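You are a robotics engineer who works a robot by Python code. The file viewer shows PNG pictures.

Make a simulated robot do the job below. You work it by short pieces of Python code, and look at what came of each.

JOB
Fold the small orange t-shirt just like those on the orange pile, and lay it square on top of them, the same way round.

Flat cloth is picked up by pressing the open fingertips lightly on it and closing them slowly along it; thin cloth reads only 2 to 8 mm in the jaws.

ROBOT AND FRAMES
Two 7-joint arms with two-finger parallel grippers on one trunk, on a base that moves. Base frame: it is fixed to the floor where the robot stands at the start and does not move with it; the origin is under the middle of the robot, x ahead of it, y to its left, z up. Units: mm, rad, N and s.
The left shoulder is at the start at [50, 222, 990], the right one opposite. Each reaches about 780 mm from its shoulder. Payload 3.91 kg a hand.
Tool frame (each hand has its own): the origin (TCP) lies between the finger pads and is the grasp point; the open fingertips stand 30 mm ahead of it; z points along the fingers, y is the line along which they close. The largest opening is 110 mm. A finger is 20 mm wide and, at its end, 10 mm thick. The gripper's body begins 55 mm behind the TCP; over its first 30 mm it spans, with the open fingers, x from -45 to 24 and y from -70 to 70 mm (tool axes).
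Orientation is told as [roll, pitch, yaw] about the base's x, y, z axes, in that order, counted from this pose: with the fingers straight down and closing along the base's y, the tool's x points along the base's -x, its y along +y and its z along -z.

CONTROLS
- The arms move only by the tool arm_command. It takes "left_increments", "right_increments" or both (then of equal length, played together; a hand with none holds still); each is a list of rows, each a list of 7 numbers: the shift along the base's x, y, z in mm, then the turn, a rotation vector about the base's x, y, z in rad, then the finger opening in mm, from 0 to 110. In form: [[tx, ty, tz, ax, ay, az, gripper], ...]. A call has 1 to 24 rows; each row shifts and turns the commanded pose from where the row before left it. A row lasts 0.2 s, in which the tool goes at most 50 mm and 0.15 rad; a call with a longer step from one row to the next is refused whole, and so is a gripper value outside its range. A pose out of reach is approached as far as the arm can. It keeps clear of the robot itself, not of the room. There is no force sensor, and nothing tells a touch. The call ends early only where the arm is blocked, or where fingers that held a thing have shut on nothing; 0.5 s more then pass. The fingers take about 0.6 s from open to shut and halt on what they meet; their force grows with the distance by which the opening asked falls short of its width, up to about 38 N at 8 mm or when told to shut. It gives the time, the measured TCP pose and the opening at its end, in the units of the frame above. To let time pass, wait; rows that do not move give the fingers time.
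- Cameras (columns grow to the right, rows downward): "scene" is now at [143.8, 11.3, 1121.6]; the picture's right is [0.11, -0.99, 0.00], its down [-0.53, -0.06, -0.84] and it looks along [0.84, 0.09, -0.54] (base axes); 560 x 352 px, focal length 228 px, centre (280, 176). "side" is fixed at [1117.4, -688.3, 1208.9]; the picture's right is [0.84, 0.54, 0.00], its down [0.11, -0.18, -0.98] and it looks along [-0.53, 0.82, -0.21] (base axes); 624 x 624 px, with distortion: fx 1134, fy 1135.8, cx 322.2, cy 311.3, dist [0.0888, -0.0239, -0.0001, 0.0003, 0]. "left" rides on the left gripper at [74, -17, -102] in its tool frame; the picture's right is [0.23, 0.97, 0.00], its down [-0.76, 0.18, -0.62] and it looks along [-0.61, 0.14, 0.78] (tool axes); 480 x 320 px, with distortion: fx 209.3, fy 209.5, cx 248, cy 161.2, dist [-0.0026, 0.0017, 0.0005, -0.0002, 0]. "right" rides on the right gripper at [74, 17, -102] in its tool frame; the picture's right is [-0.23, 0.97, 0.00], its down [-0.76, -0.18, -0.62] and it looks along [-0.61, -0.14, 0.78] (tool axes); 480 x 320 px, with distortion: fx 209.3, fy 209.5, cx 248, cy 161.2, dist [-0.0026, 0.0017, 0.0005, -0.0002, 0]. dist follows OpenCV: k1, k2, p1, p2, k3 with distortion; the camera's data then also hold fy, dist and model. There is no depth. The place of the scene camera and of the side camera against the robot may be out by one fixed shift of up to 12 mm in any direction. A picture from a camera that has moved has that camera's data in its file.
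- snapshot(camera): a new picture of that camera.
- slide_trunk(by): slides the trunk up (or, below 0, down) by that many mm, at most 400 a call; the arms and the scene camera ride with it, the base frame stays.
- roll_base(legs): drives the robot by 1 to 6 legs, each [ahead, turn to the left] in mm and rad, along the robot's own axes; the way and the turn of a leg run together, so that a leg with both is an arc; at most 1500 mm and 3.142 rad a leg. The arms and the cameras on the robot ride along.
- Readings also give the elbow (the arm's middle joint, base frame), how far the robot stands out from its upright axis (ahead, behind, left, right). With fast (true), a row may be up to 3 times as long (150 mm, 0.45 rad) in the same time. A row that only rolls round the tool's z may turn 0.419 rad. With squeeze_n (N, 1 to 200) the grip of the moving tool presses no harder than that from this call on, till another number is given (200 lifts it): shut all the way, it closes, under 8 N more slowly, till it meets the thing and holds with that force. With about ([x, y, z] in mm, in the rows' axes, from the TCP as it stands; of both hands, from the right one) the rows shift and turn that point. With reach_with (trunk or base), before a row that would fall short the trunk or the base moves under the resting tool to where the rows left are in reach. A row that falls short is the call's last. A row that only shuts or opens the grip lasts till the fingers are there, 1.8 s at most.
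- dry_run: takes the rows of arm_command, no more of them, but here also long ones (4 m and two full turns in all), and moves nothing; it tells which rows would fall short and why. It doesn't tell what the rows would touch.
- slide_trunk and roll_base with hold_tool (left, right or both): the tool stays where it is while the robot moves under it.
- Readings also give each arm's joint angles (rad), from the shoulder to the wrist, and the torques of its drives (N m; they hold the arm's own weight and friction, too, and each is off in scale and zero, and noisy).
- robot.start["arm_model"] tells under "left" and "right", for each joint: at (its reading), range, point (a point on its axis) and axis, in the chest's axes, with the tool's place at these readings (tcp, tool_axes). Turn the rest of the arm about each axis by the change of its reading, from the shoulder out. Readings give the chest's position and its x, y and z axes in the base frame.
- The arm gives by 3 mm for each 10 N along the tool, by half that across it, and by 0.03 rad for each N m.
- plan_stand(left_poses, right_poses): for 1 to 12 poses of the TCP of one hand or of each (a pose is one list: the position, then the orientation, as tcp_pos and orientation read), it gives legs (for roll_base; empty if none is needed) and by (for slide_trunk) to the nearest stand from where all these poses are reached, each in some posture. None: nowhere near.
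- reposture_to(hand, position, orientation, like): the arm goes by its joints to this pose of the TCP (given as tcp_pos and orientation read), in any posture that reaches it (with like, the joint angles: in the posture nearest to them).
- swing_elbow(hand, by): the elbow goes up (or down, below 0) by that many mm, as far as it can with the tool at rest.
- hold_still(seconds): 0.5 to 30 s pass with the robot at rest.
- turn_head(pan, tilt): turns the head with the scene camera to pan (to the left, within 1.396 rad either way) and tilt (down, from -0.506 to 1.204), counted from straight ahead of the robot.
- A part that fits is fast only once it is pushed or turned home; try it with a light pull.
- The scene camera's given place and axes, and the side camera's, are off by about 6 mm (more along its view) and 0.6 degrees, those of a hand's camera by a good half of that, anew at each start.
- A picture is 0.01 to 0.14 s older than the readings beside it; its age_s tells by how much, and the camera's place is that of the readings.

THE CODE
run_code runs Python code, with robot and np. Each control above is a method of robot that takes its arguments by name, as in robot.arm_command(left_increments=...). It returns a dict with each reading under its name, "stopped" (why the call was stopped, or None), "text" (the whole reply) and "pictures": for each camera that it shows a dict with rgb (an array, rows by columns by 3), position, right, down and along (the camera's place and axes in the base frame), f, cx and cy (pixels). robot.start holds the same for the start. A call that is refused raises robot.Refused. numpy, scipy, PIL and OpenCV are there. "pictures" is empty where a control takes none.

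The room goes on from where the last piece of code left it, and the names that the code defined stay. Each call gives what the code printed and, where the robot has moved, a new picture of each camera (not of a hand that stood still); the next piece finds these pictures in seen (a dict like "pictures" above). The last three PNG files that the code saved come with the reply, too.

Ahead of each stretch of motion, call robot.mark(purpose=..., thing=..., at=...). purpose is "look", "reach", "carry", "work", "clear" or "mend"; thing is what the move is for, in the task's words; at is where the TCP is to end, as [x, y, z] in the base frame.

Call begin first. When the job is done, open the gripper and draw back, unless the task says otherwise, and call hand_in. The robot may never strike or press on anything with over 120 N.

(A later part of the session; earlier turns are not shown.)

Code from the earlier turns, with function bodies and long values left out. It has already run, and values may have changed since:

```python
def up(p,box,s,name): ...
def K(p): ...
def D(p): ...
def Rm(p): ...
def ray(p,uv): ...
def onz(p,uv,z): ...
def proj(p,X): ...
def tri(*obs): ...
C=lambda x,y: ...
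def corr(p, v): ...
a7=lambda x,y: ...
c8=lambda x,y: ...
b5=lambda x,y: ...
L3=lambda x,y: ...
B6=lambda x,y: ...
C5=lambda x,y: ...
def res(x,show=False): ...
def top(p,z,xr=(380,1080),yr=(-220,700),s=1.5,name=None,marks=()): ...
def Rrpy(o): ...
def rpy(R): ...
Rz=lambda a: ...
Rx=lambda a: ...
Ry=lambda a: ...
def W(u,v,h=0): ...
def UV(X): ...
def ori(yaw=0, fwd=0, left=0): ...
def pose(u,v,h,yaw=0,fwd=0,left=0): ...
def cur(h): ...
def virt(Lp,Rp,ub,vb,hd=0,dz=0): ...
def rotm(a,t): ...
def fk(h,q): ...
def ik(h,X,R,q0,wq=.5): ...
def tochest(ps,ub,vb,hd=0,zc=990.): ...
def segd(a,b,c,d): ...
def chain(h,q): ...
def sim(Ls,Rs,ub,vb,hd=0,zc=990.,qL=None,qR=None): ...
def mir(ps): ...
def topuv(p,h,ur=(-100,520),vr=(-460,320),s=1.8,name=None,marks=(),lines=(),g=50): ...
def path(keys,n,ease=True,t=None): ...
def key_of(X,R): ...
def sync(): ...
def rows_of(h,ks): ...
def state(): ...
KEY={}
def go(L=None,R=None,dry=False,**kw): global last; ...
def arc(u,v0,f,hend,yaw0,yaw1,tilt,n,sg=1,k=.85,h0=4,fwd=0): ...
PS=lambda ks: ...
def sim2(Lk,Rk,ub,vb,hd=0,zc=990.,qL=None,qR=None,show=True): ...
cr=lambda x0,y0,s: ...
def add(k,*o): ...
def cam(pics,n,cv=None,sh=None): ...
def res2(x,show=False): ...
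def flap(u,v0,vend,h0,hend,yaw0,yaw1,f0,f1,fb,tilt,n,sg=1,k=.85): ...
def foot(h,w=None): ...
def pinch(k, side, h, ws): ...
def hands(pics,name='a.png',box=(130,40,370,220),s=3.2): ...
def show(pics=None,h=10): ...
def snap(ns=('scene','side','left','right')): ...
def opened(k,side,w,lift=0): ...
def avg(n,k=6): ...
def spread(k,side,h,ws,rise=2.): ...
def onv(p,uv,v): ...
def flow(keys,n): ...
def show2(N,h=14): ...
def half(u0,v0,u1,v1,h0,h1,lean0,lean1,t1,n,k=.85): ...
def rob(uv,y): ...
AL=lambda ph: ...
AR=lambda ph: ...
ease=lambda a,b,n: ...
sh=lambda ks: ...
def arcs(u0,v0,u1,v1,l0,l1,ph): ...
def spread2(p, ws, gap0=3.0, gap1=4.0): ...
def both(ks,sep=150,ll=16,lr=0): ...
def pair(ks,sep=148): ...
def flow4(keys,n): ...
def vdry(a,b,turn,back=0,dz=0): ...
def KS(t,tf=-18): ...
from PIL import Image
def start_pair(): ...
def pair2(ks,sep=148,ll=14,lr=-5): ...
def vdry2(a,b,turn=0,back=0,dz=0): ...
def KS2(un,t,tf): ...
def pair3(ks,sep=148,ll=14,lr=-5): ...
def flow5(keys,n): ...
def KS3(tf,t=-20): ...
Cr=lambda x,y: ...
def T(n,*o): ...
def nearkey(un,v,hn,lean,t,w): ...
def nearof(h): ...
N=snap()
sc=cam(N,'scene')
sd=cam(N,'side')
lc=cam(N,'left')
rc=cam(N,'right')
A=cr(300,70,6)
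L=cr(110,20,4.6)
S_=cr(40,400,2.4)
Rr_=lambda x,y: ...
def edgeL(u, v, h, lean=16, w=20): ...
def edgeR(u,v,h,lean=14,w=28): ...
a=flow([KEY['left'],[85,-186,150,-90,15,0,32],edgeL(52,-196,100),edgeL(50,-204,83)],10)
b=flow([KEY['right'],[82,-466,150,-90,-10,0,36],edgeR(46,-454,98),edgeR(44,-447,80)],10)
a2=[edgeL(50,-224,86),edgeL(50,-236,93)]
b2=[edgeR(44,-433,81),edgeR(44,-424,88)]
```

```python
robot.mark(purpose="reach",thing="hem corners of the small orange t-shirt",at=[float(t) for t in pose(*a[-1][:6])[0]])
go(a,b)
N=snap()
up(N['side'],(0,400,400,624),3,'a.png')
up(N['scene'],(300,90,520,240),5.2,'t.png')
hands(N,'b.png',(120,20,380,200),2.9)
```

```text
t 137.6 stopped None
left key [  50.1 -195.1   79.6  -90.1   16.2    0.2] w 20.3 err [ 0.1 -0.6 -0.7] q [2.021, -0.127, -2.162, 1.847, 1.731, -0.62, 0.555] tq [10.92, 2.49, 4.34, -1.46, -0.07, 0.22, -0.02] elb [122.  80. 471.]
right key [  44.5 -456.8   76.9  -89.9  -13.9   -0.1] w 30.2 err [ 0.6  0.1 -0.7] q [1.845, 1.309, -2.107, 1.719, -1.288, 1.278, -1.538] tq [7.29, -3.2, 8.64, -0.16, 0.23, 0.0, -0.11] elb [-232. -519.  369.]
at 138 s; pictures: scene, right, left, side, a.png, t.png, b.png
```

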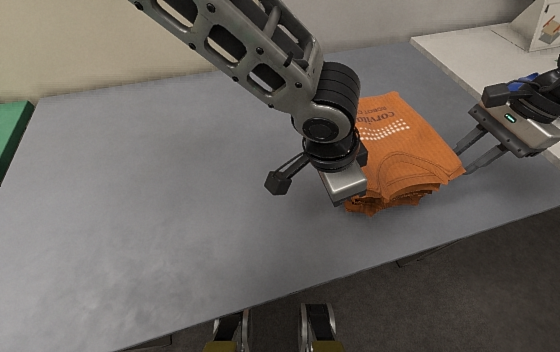

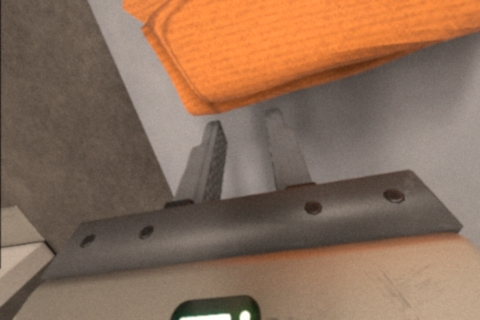

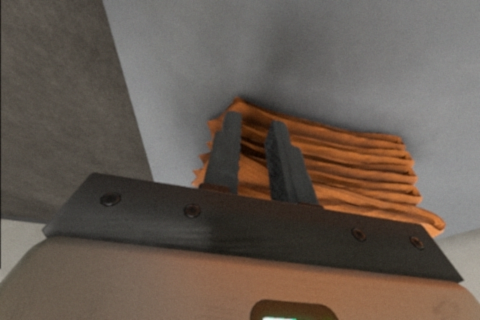

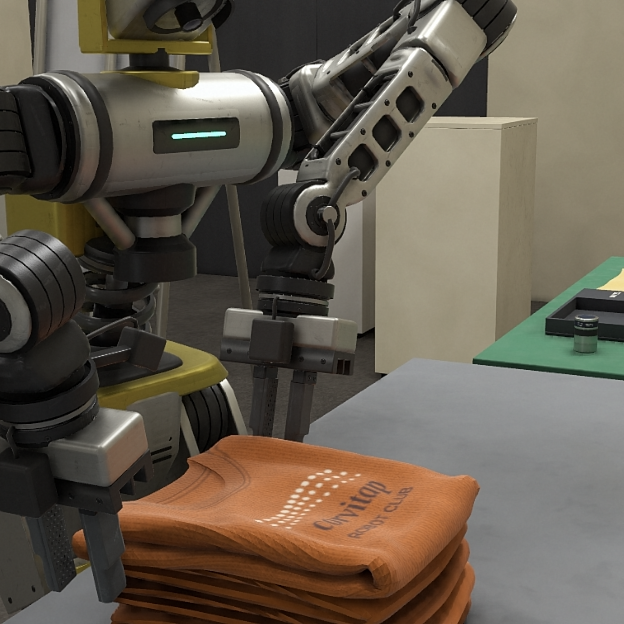

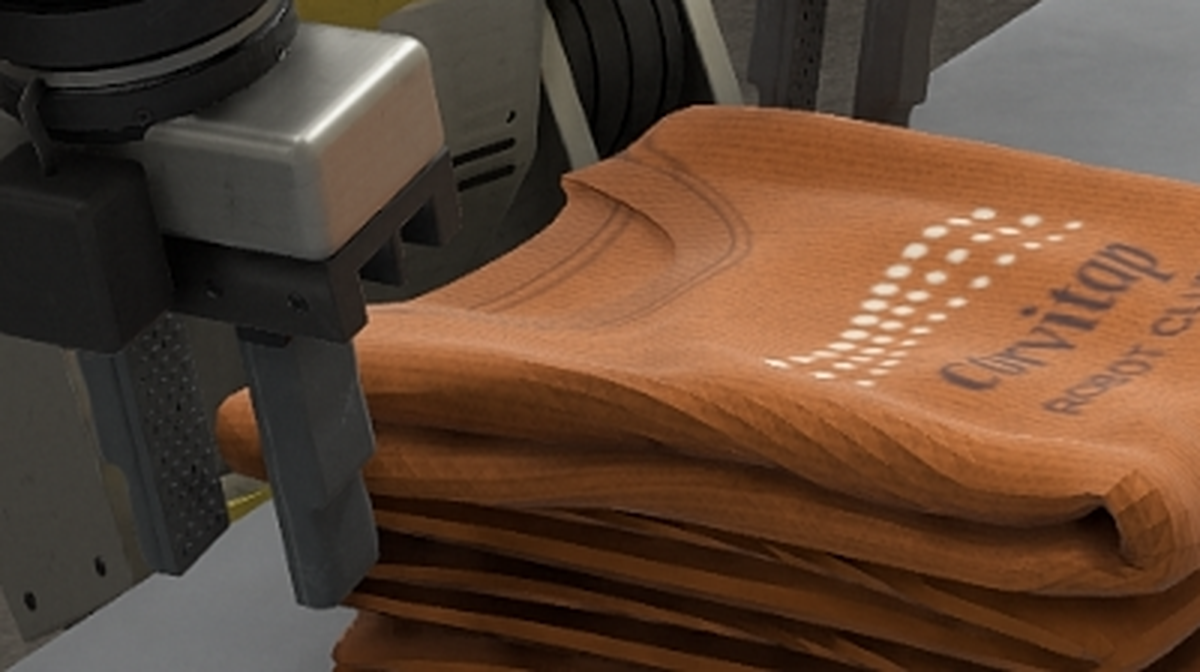

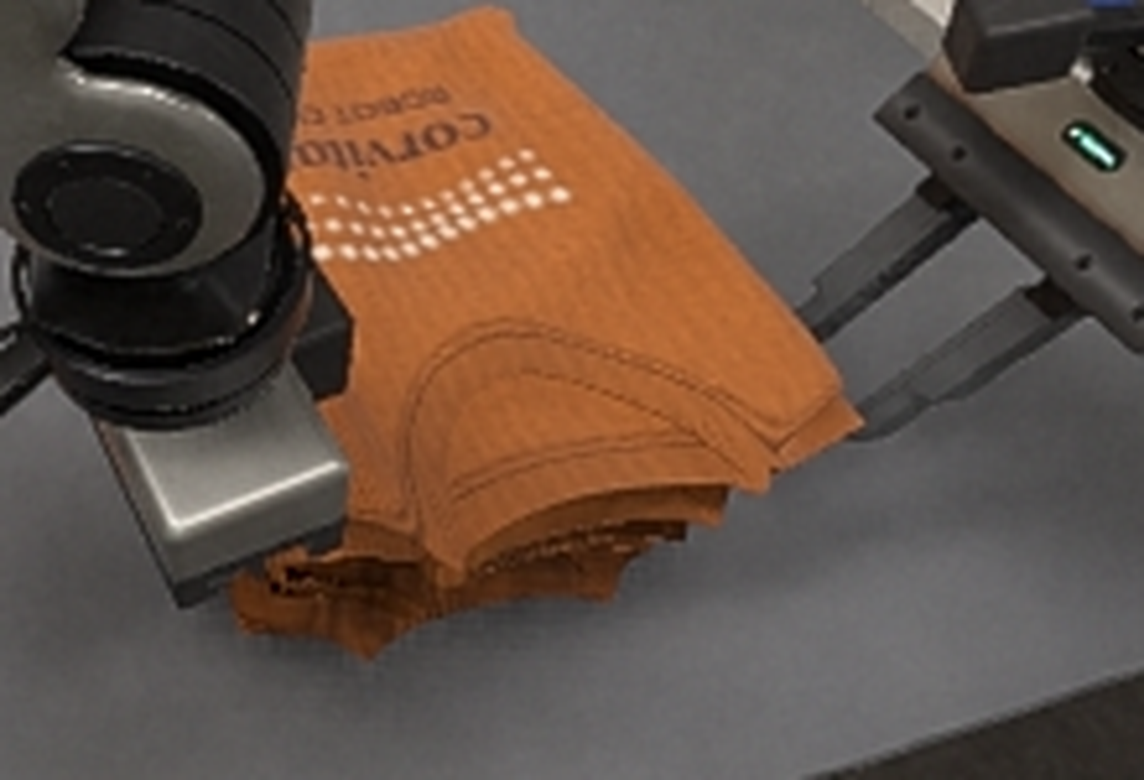

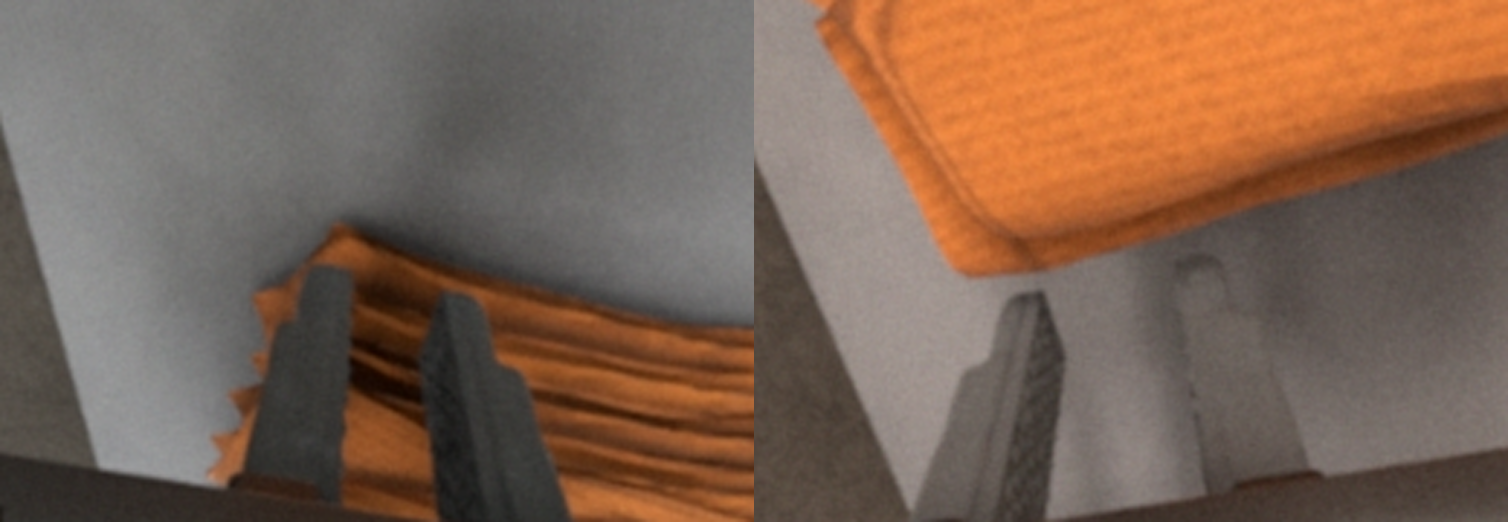

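```python
a=path([edgeL(50,-204,83),edgeL(50,-223,85),edgeL(50,-236,93)],9)
b=path([edgeR(44,-447,80,w=30),edgeR(44,-433,81,w=30),edgeR(44,-423,88,w=30)],9)
robot.mark(purpose="work",thing="hem corners of the small orange t-shirt",at=[float(t) for t in pose(*a[-1][:6])[0]])
go(a,b)
N=snap()
up(N['side'],(0,400,400,624),3,'a.png')
up(N['scene'],(300,90,520,240),5.2,'t.png')
hands(N,'b.png',(120,20,380,200),2.9)
```

```text
t 139.7 stopped None
left key [  49.6 -227.    90.1  -90.    16.1    0.1] w 20.3 err [-0.4 -0.6 -0.2] q [1.984, -0.176, -2.098, 1.721, 1.806, -0.702, 0.475] tq [12.07, 2.55, 4.64, -2.1, -0.17, 0.26, 0.05] elb [119.  65. 461.]
right key [  44.3 -433.1   86.2  -89.9  -13.9   -0.1] w 30.2 err [ 0.4 -0.3  0.6] q [1.859, 1.311, -2.089, 1.801, -1.304, 1.285, -1.449] tq [6.99, -4.77, 8.37, -0.11, 0.36, -0.12, -0.14] elb [-233. -519.  371.]
at 140 s; pictures: scene, right, left, side, a.png, t.png, b.png
```

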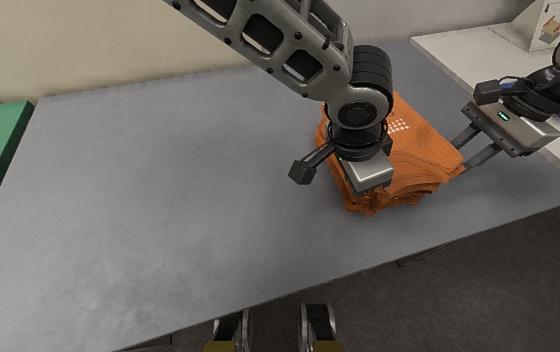

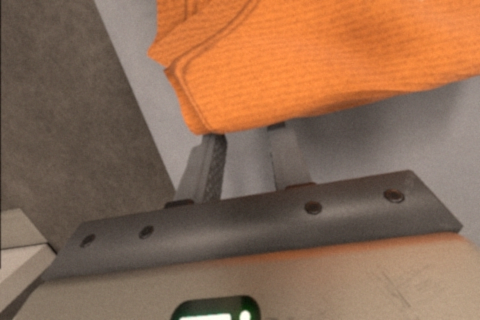

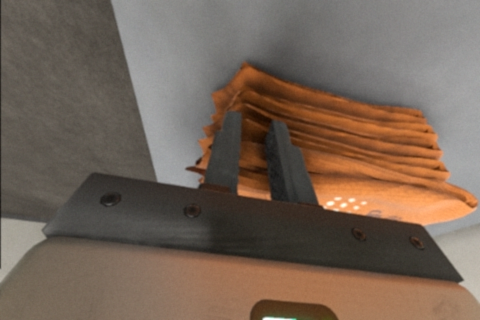

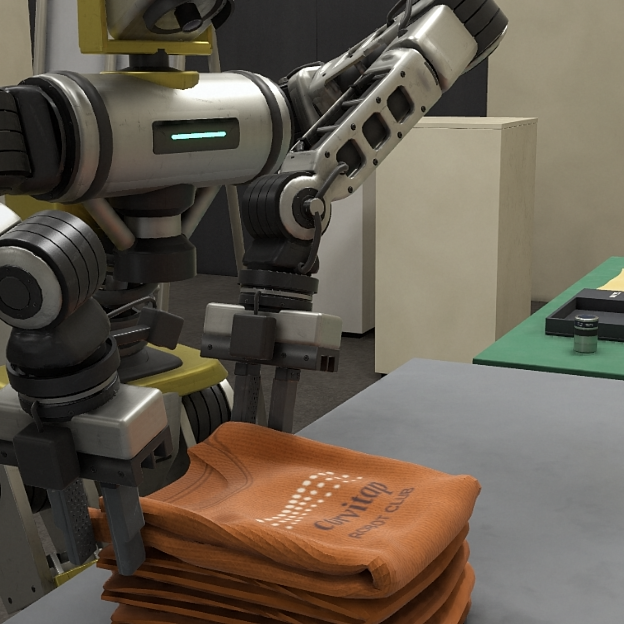

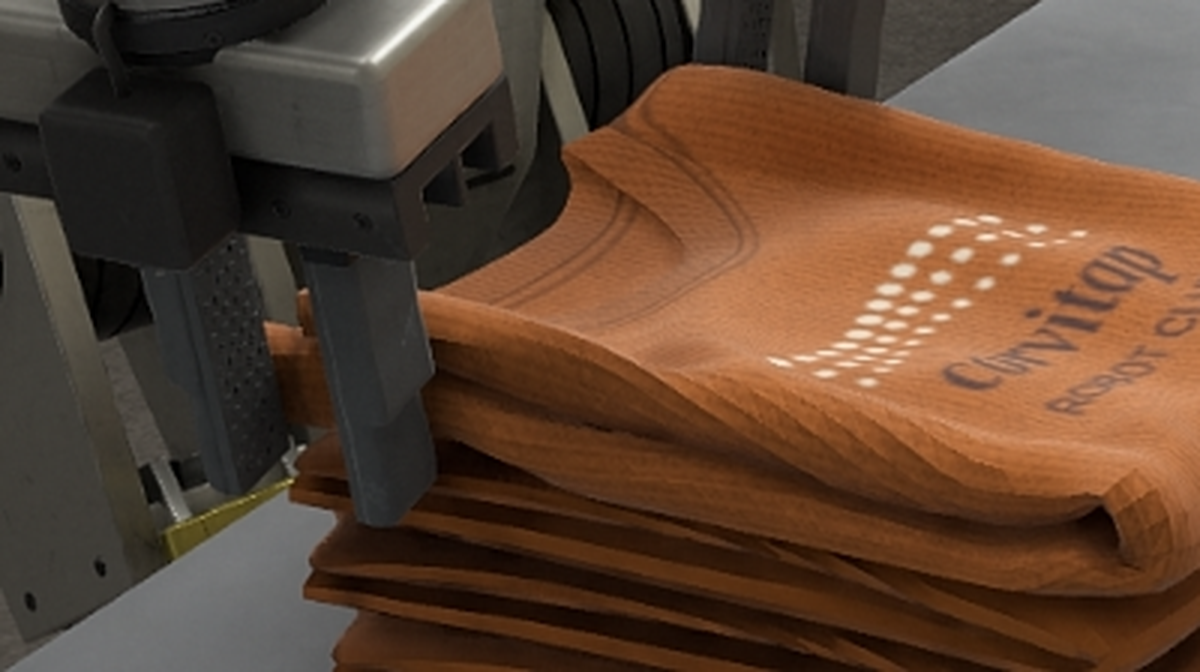

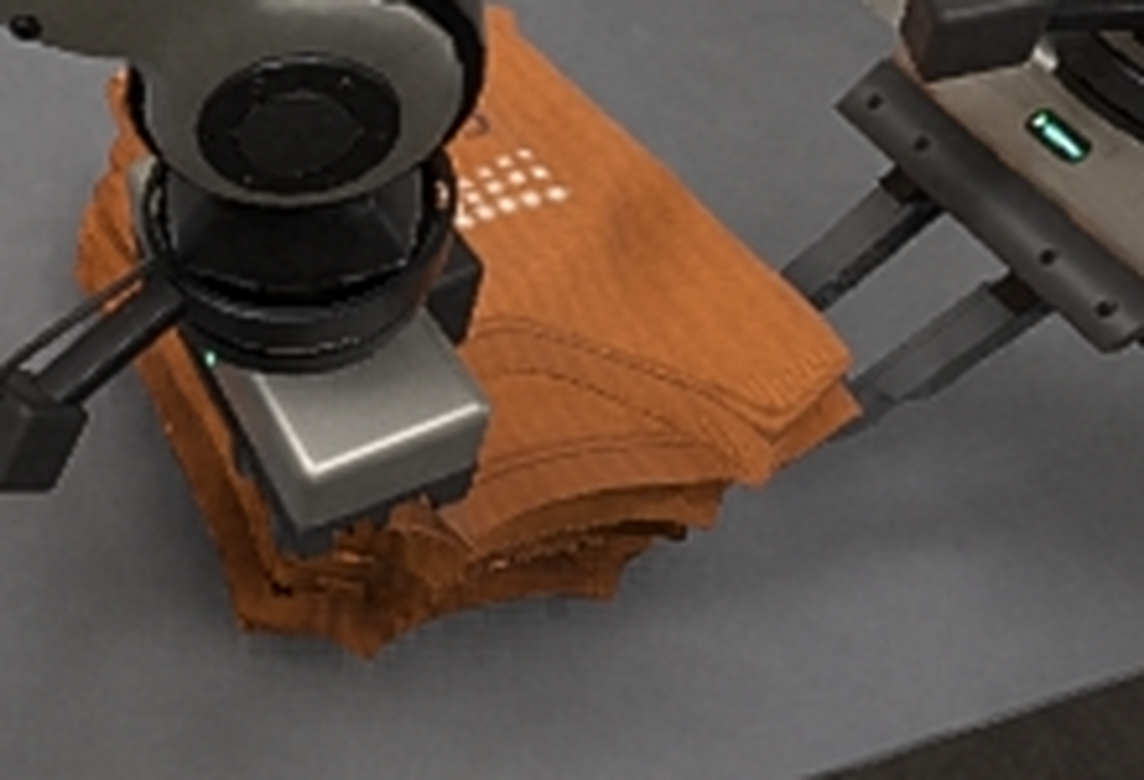

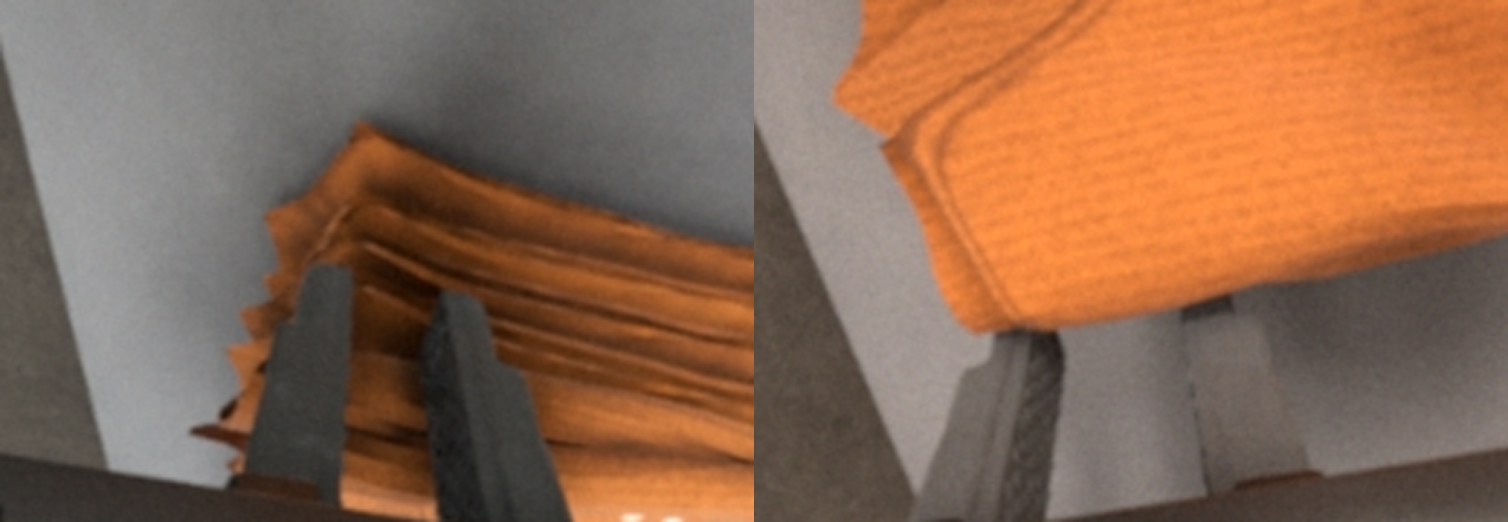

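```python
a=path([edgeL(50,-236,93),edgeL(50,-236,87)],3)+flow([edgeL(50,-236,87),edgeL(50,-215,86),edgeL(54,-188,105),edgeL(75,-165,185,14,30)],10)
b=path([edgeR(44,-423,88,w=30),edgeR(44,-423,81.5,w=30)],3)+flow([edgeR(44,-423,81.5,w=30),edgeR(44,-443,81,w=30),edgeR(48,-462,102,w=30),edgeR(75,-470,185,8,36)],10)
go(a,b,dry=True)
robot.mark(purpose="clear",thing="small orange t-shirt",at=[float(t) for t in pose(*a[-1][:6])[0]])
go(a,b)
N=snap()
up(N['side'],(40,400,540,624),2.4,'a.png')
sc=cam(N,'scene');sd=cam(N,'side');lc=cam(N,'left');rc=cam(N,'right')
up(N['scene'],(300,70,490,230),6,'t.png')
Image.fromarray(np.hstack([topuv(lc,95,(-40,290),(-460,-180),2.4),topuv(rc,95,(-40,290),(-480,-300),2.4)])).save('c.png')
```

```text
max step [(np.float64(22.3), np.float64(0.009)), (np.float64(22.2), np.float64(0.026))] every row is in reach
t 142.7 stopped None
left key [  75.5 -155.2  183.   -90.    14.2   -0.3] w 30.2 err [0.7 0.2 0.4] q [2.161, 0.138, -1.977, 1.925, 1.99, -0.883, 0.3] tq [11.59, 2.4, 4.84, -2.84, 0.0, 0.17, -0.03] elb [126. 158. 513.]
right key [  75.2 -479.5  184.3  -89.9   -8.1    0.1] w 34.2 err [0.1 0.4 0.7] q [2.046, 1.222, -2.019, 1.62, -1.274, 1.553, -1.491] tq [7.87, -6.72, 8.57, -0.73, 0.07, -0.06, -0.13] elb [-214. -514.  400.]
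at 143 s; pictures: scene, right, left, side, a.png, t.png, c.png
```

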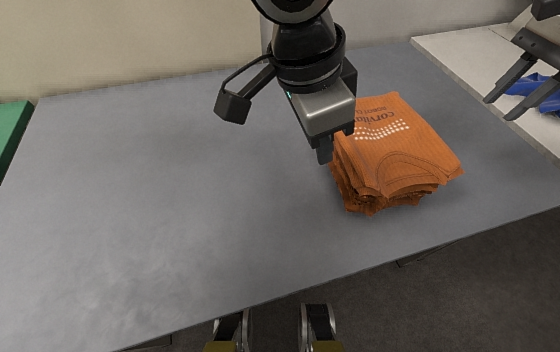

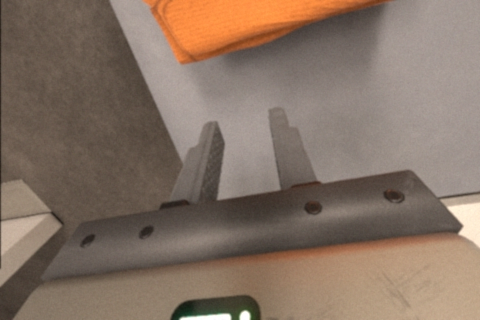

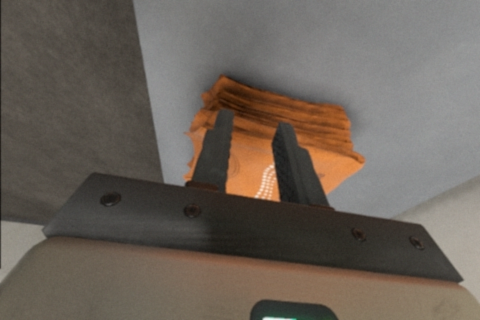

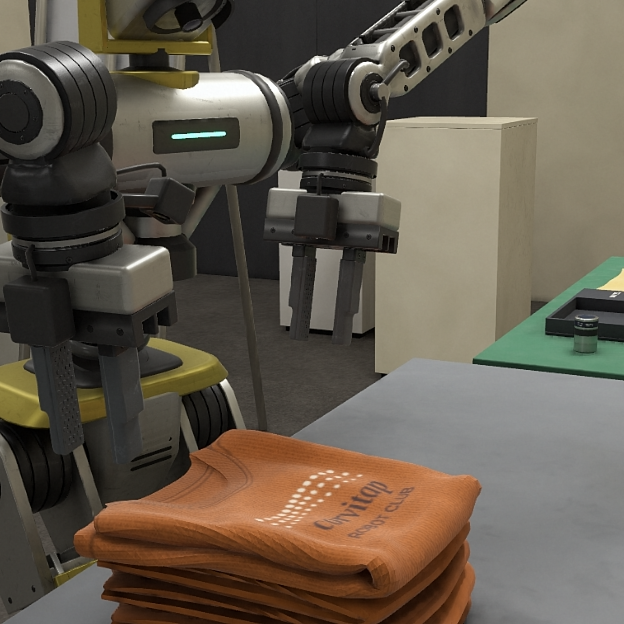

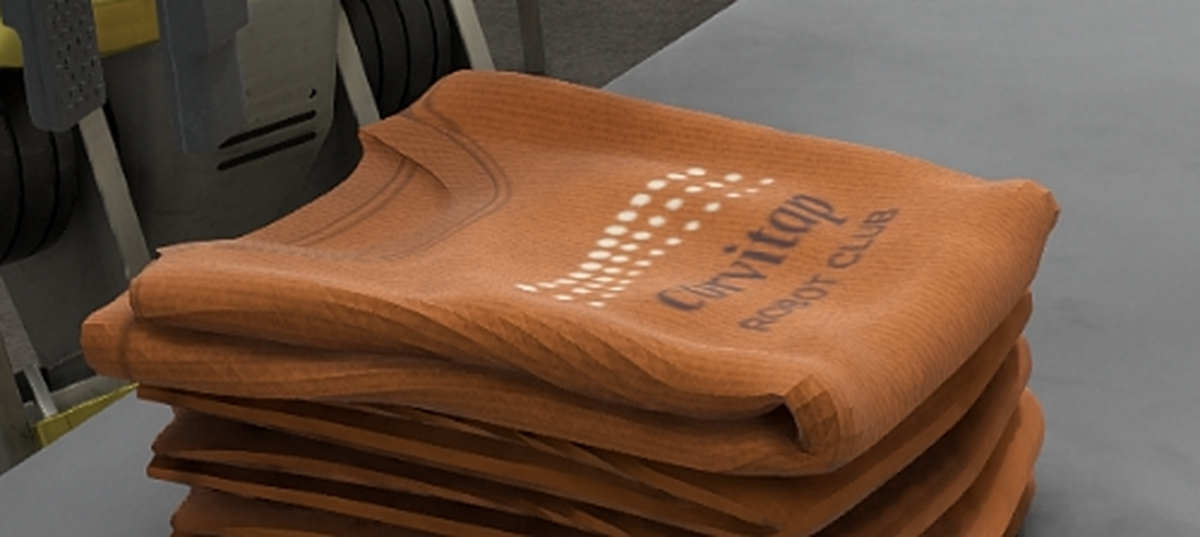

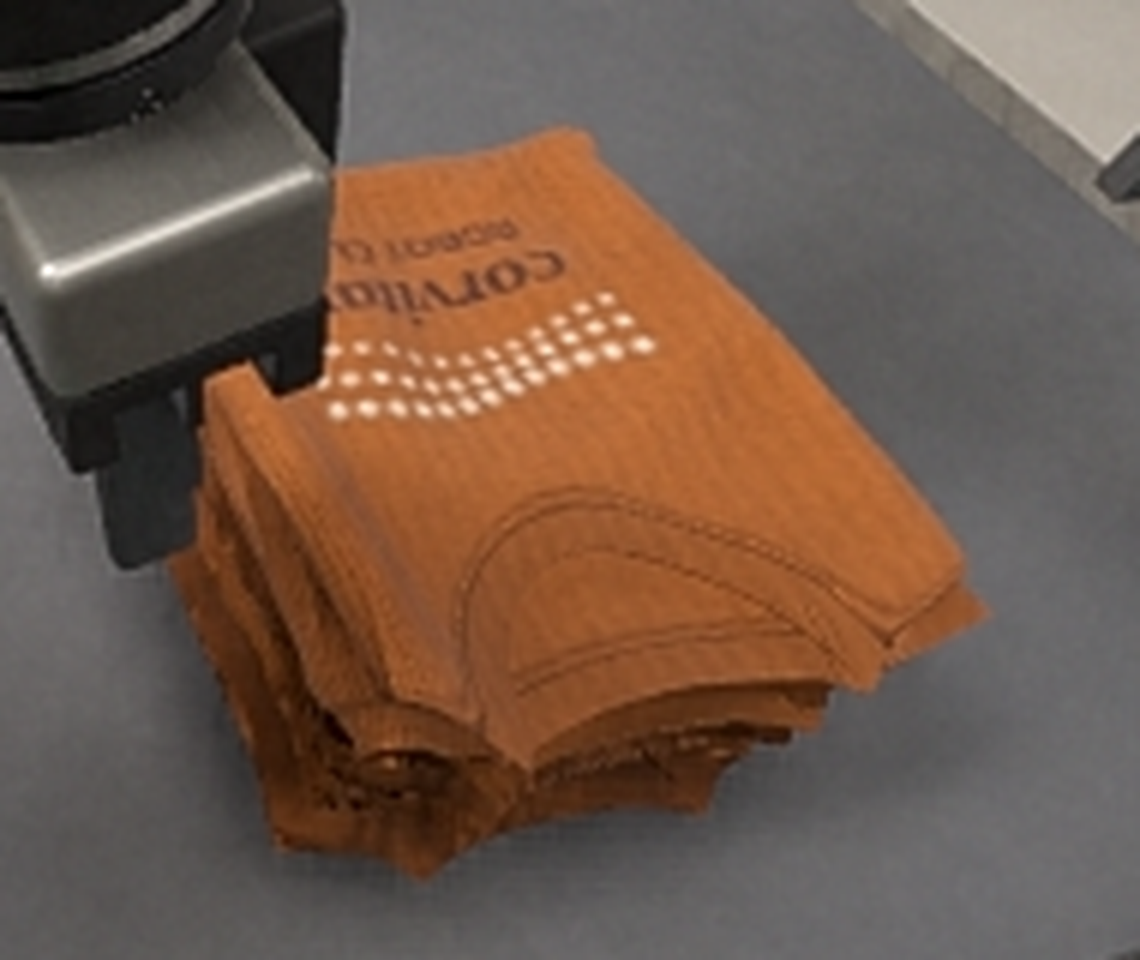

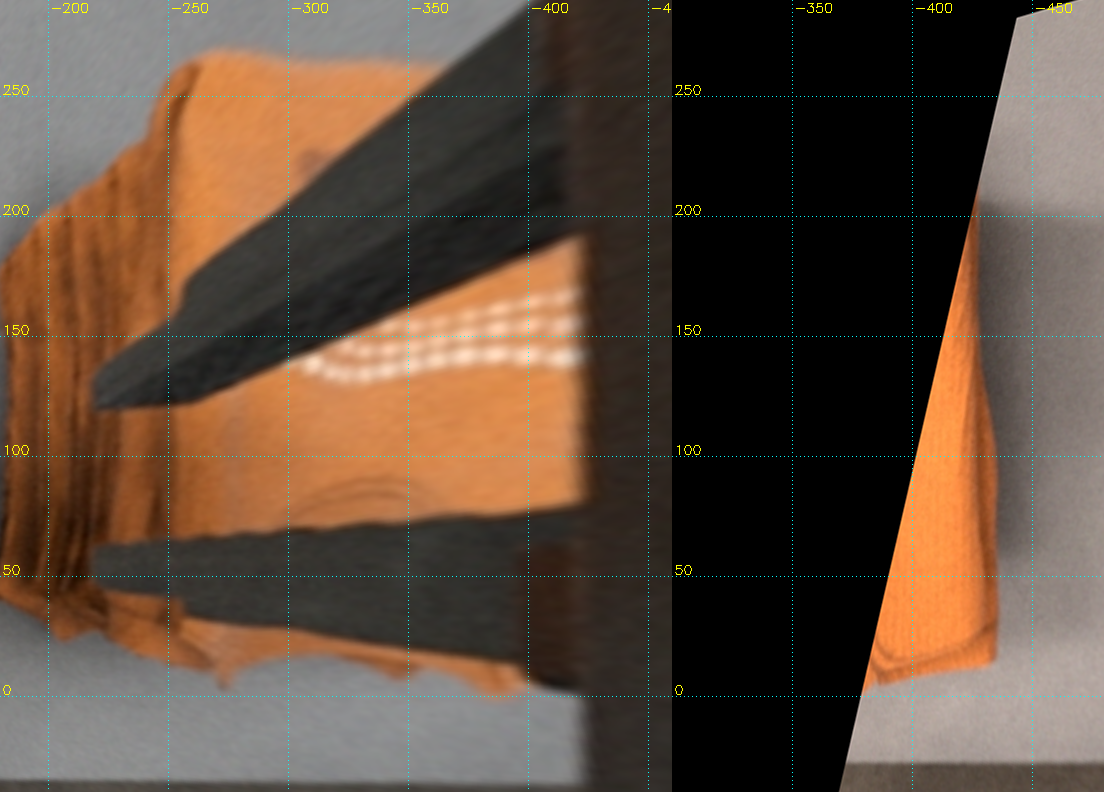

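```python
a=flow([KEY['left'],[80,-90,235,-88,12,0,60],[85,10,270,-85,10,0,90]],9)
b=flow([KEY['right'],[76,-486,235,-90,-7,0,62],[72,-488,285,-90,-6,0,90]],9)
go(a,b,dry=True)
robot.mark(purpose="clear",thing="small orange t-shirt",at=[float(t) for t in pose(*a[-1][:6])[0]])
go(a,b)
N=snap()
sc=cam(N,'scene');sd=cam(N,'side');lc=cam(N,'left');rc=cam(N,'right')
up(N['side'],(40,400,540,624),2.4,'a.png')
up(N['scene'],(300,70,490,230),6,'b.png')
pl=[(37,-231),(6,-268),(3,-372),(30,-427),(240,-424),(247,-410),(247,-245),(240,-237)]
topuv(sc,106,(-60,300),(-480,-160),2.8,'t.png',lines=[(pl[i],pl[(i+1)%8]) for i in range(8)])
```

```text
max step [(np.float64(33.3), np.float64(0.02)), (np.float64(18.0), np.float64(0.006))] every row is in reach
t 145.0 stopped None
left key [ 84.5   9.5 270.3 -84.9  10.2   0. ] w 88.2 err [-0.4 -0.5  0.3] q [2.426, 0.709, -1.941, 2.25, 2.18, -1.206, 0.161] tq [8.41, -1.81, 4.12, -3.63, -0.03, 0.05, 0.01] elb [ 83. 334. 529.]
right key [  72.4 -488.   285.5  -89.9   -5.9   -0.1] w 90.2 err [0.5 0.2 0.5] q [2.199, 1.155, -1.92, 1.508, -1.234, 1.812, -1.487] tq [7.84, -7.14, 8.03, -0.76, -0.03, -0.09, -0.14] elb [-206. -507.  430.]
at 145 s; pictures: scene, right, left, side, a.png, b.png, t.png
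```

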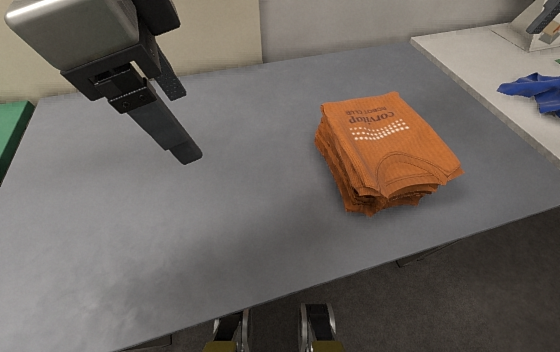

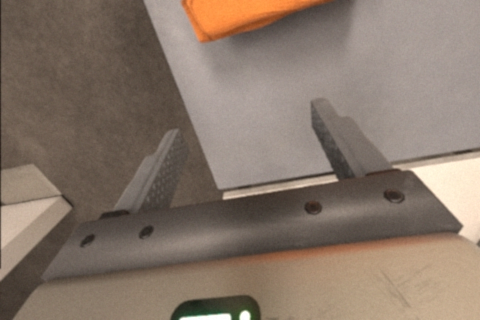

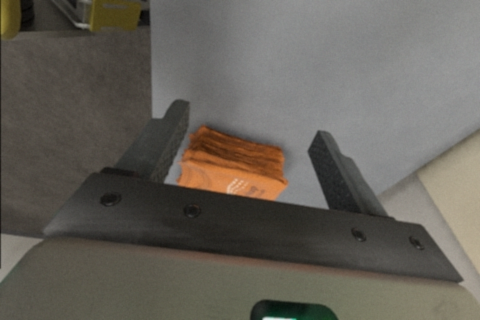

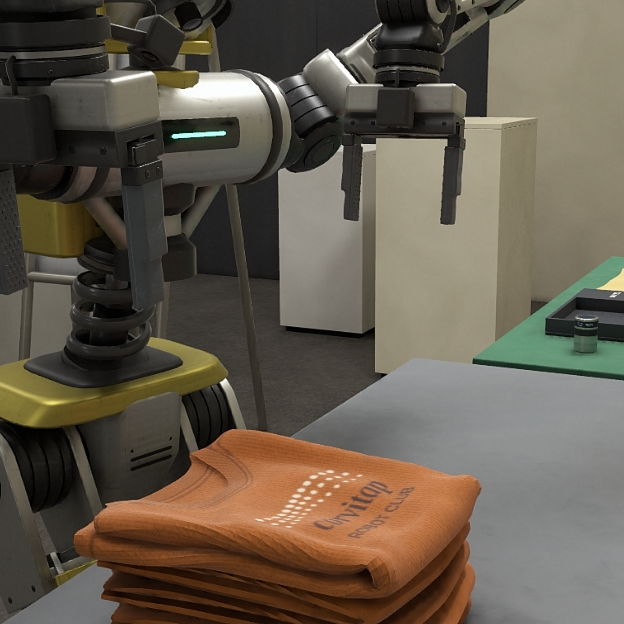

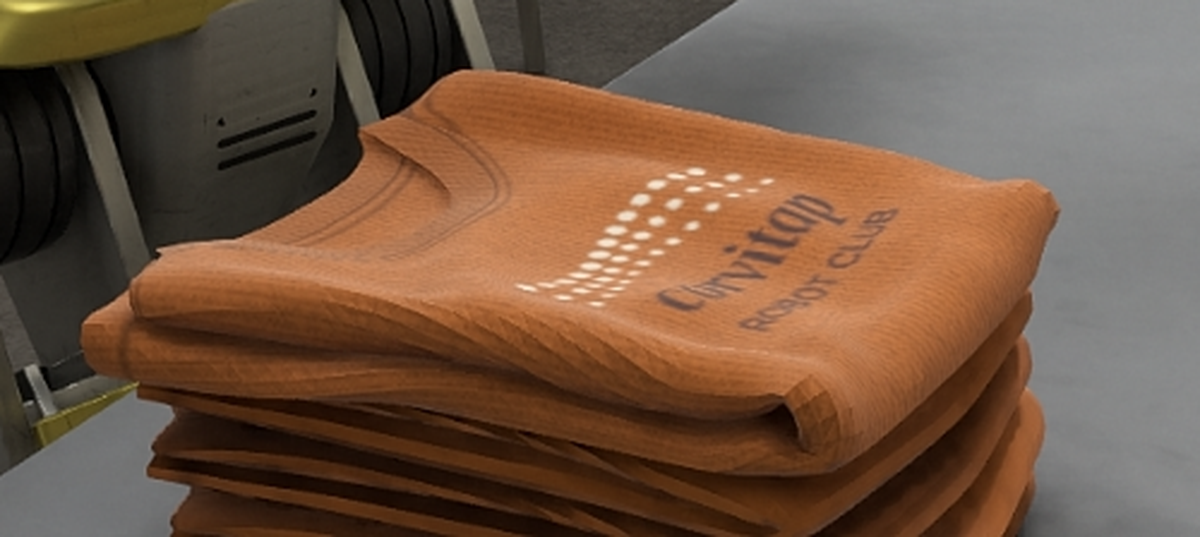

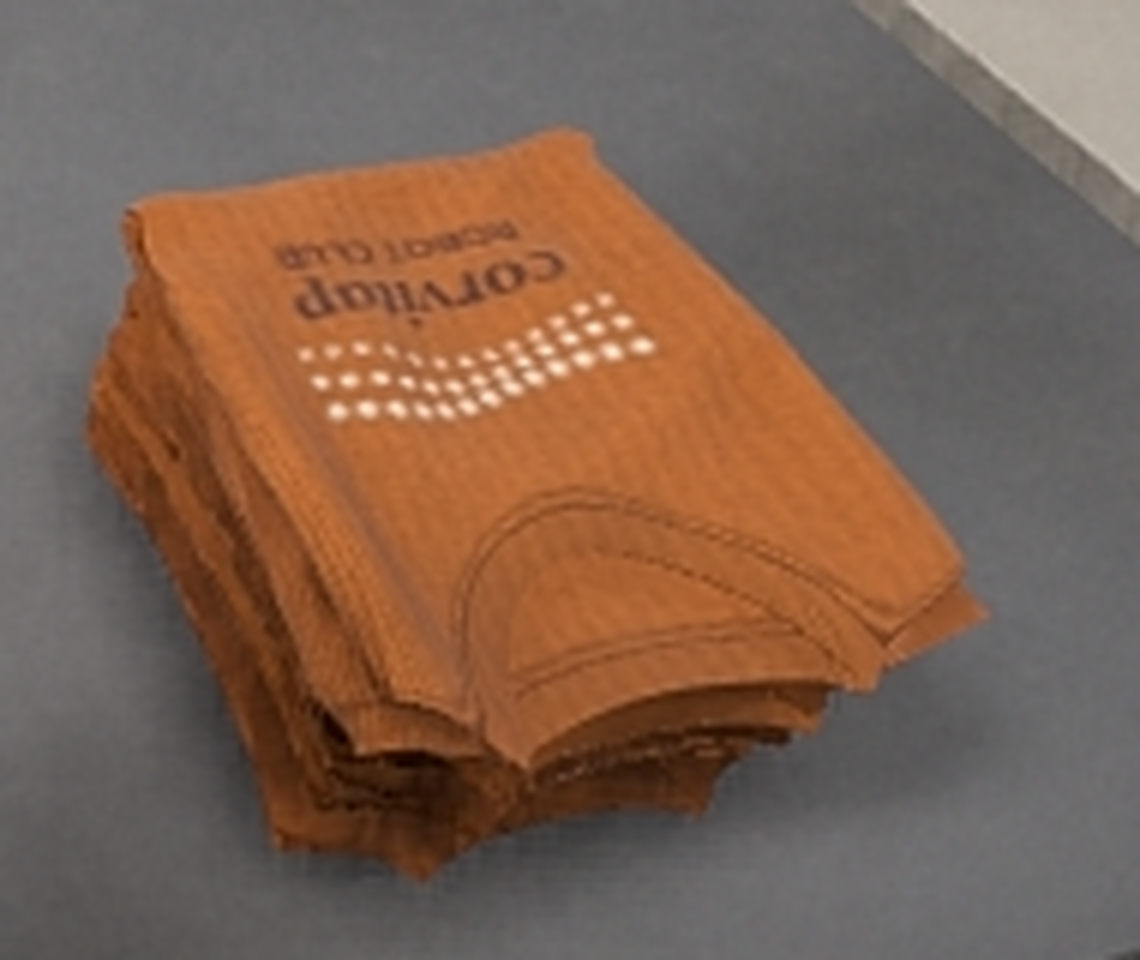

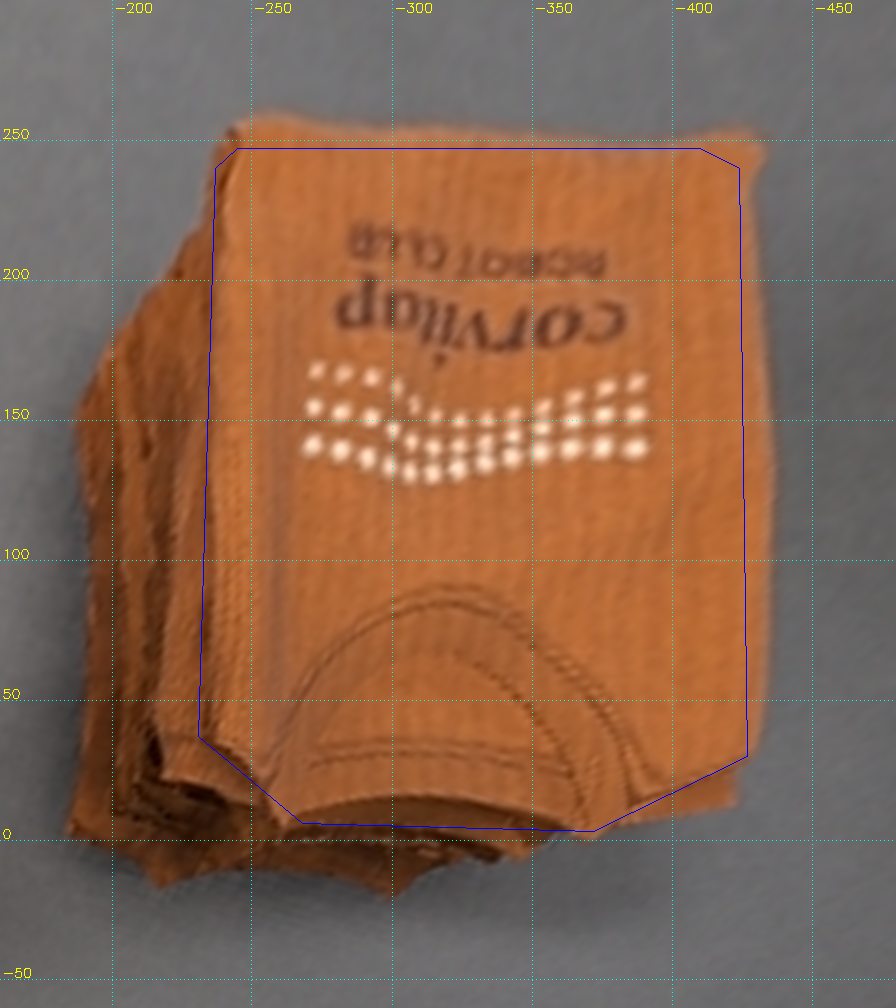

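Request:
hand_in()

```text
Handed in.
```

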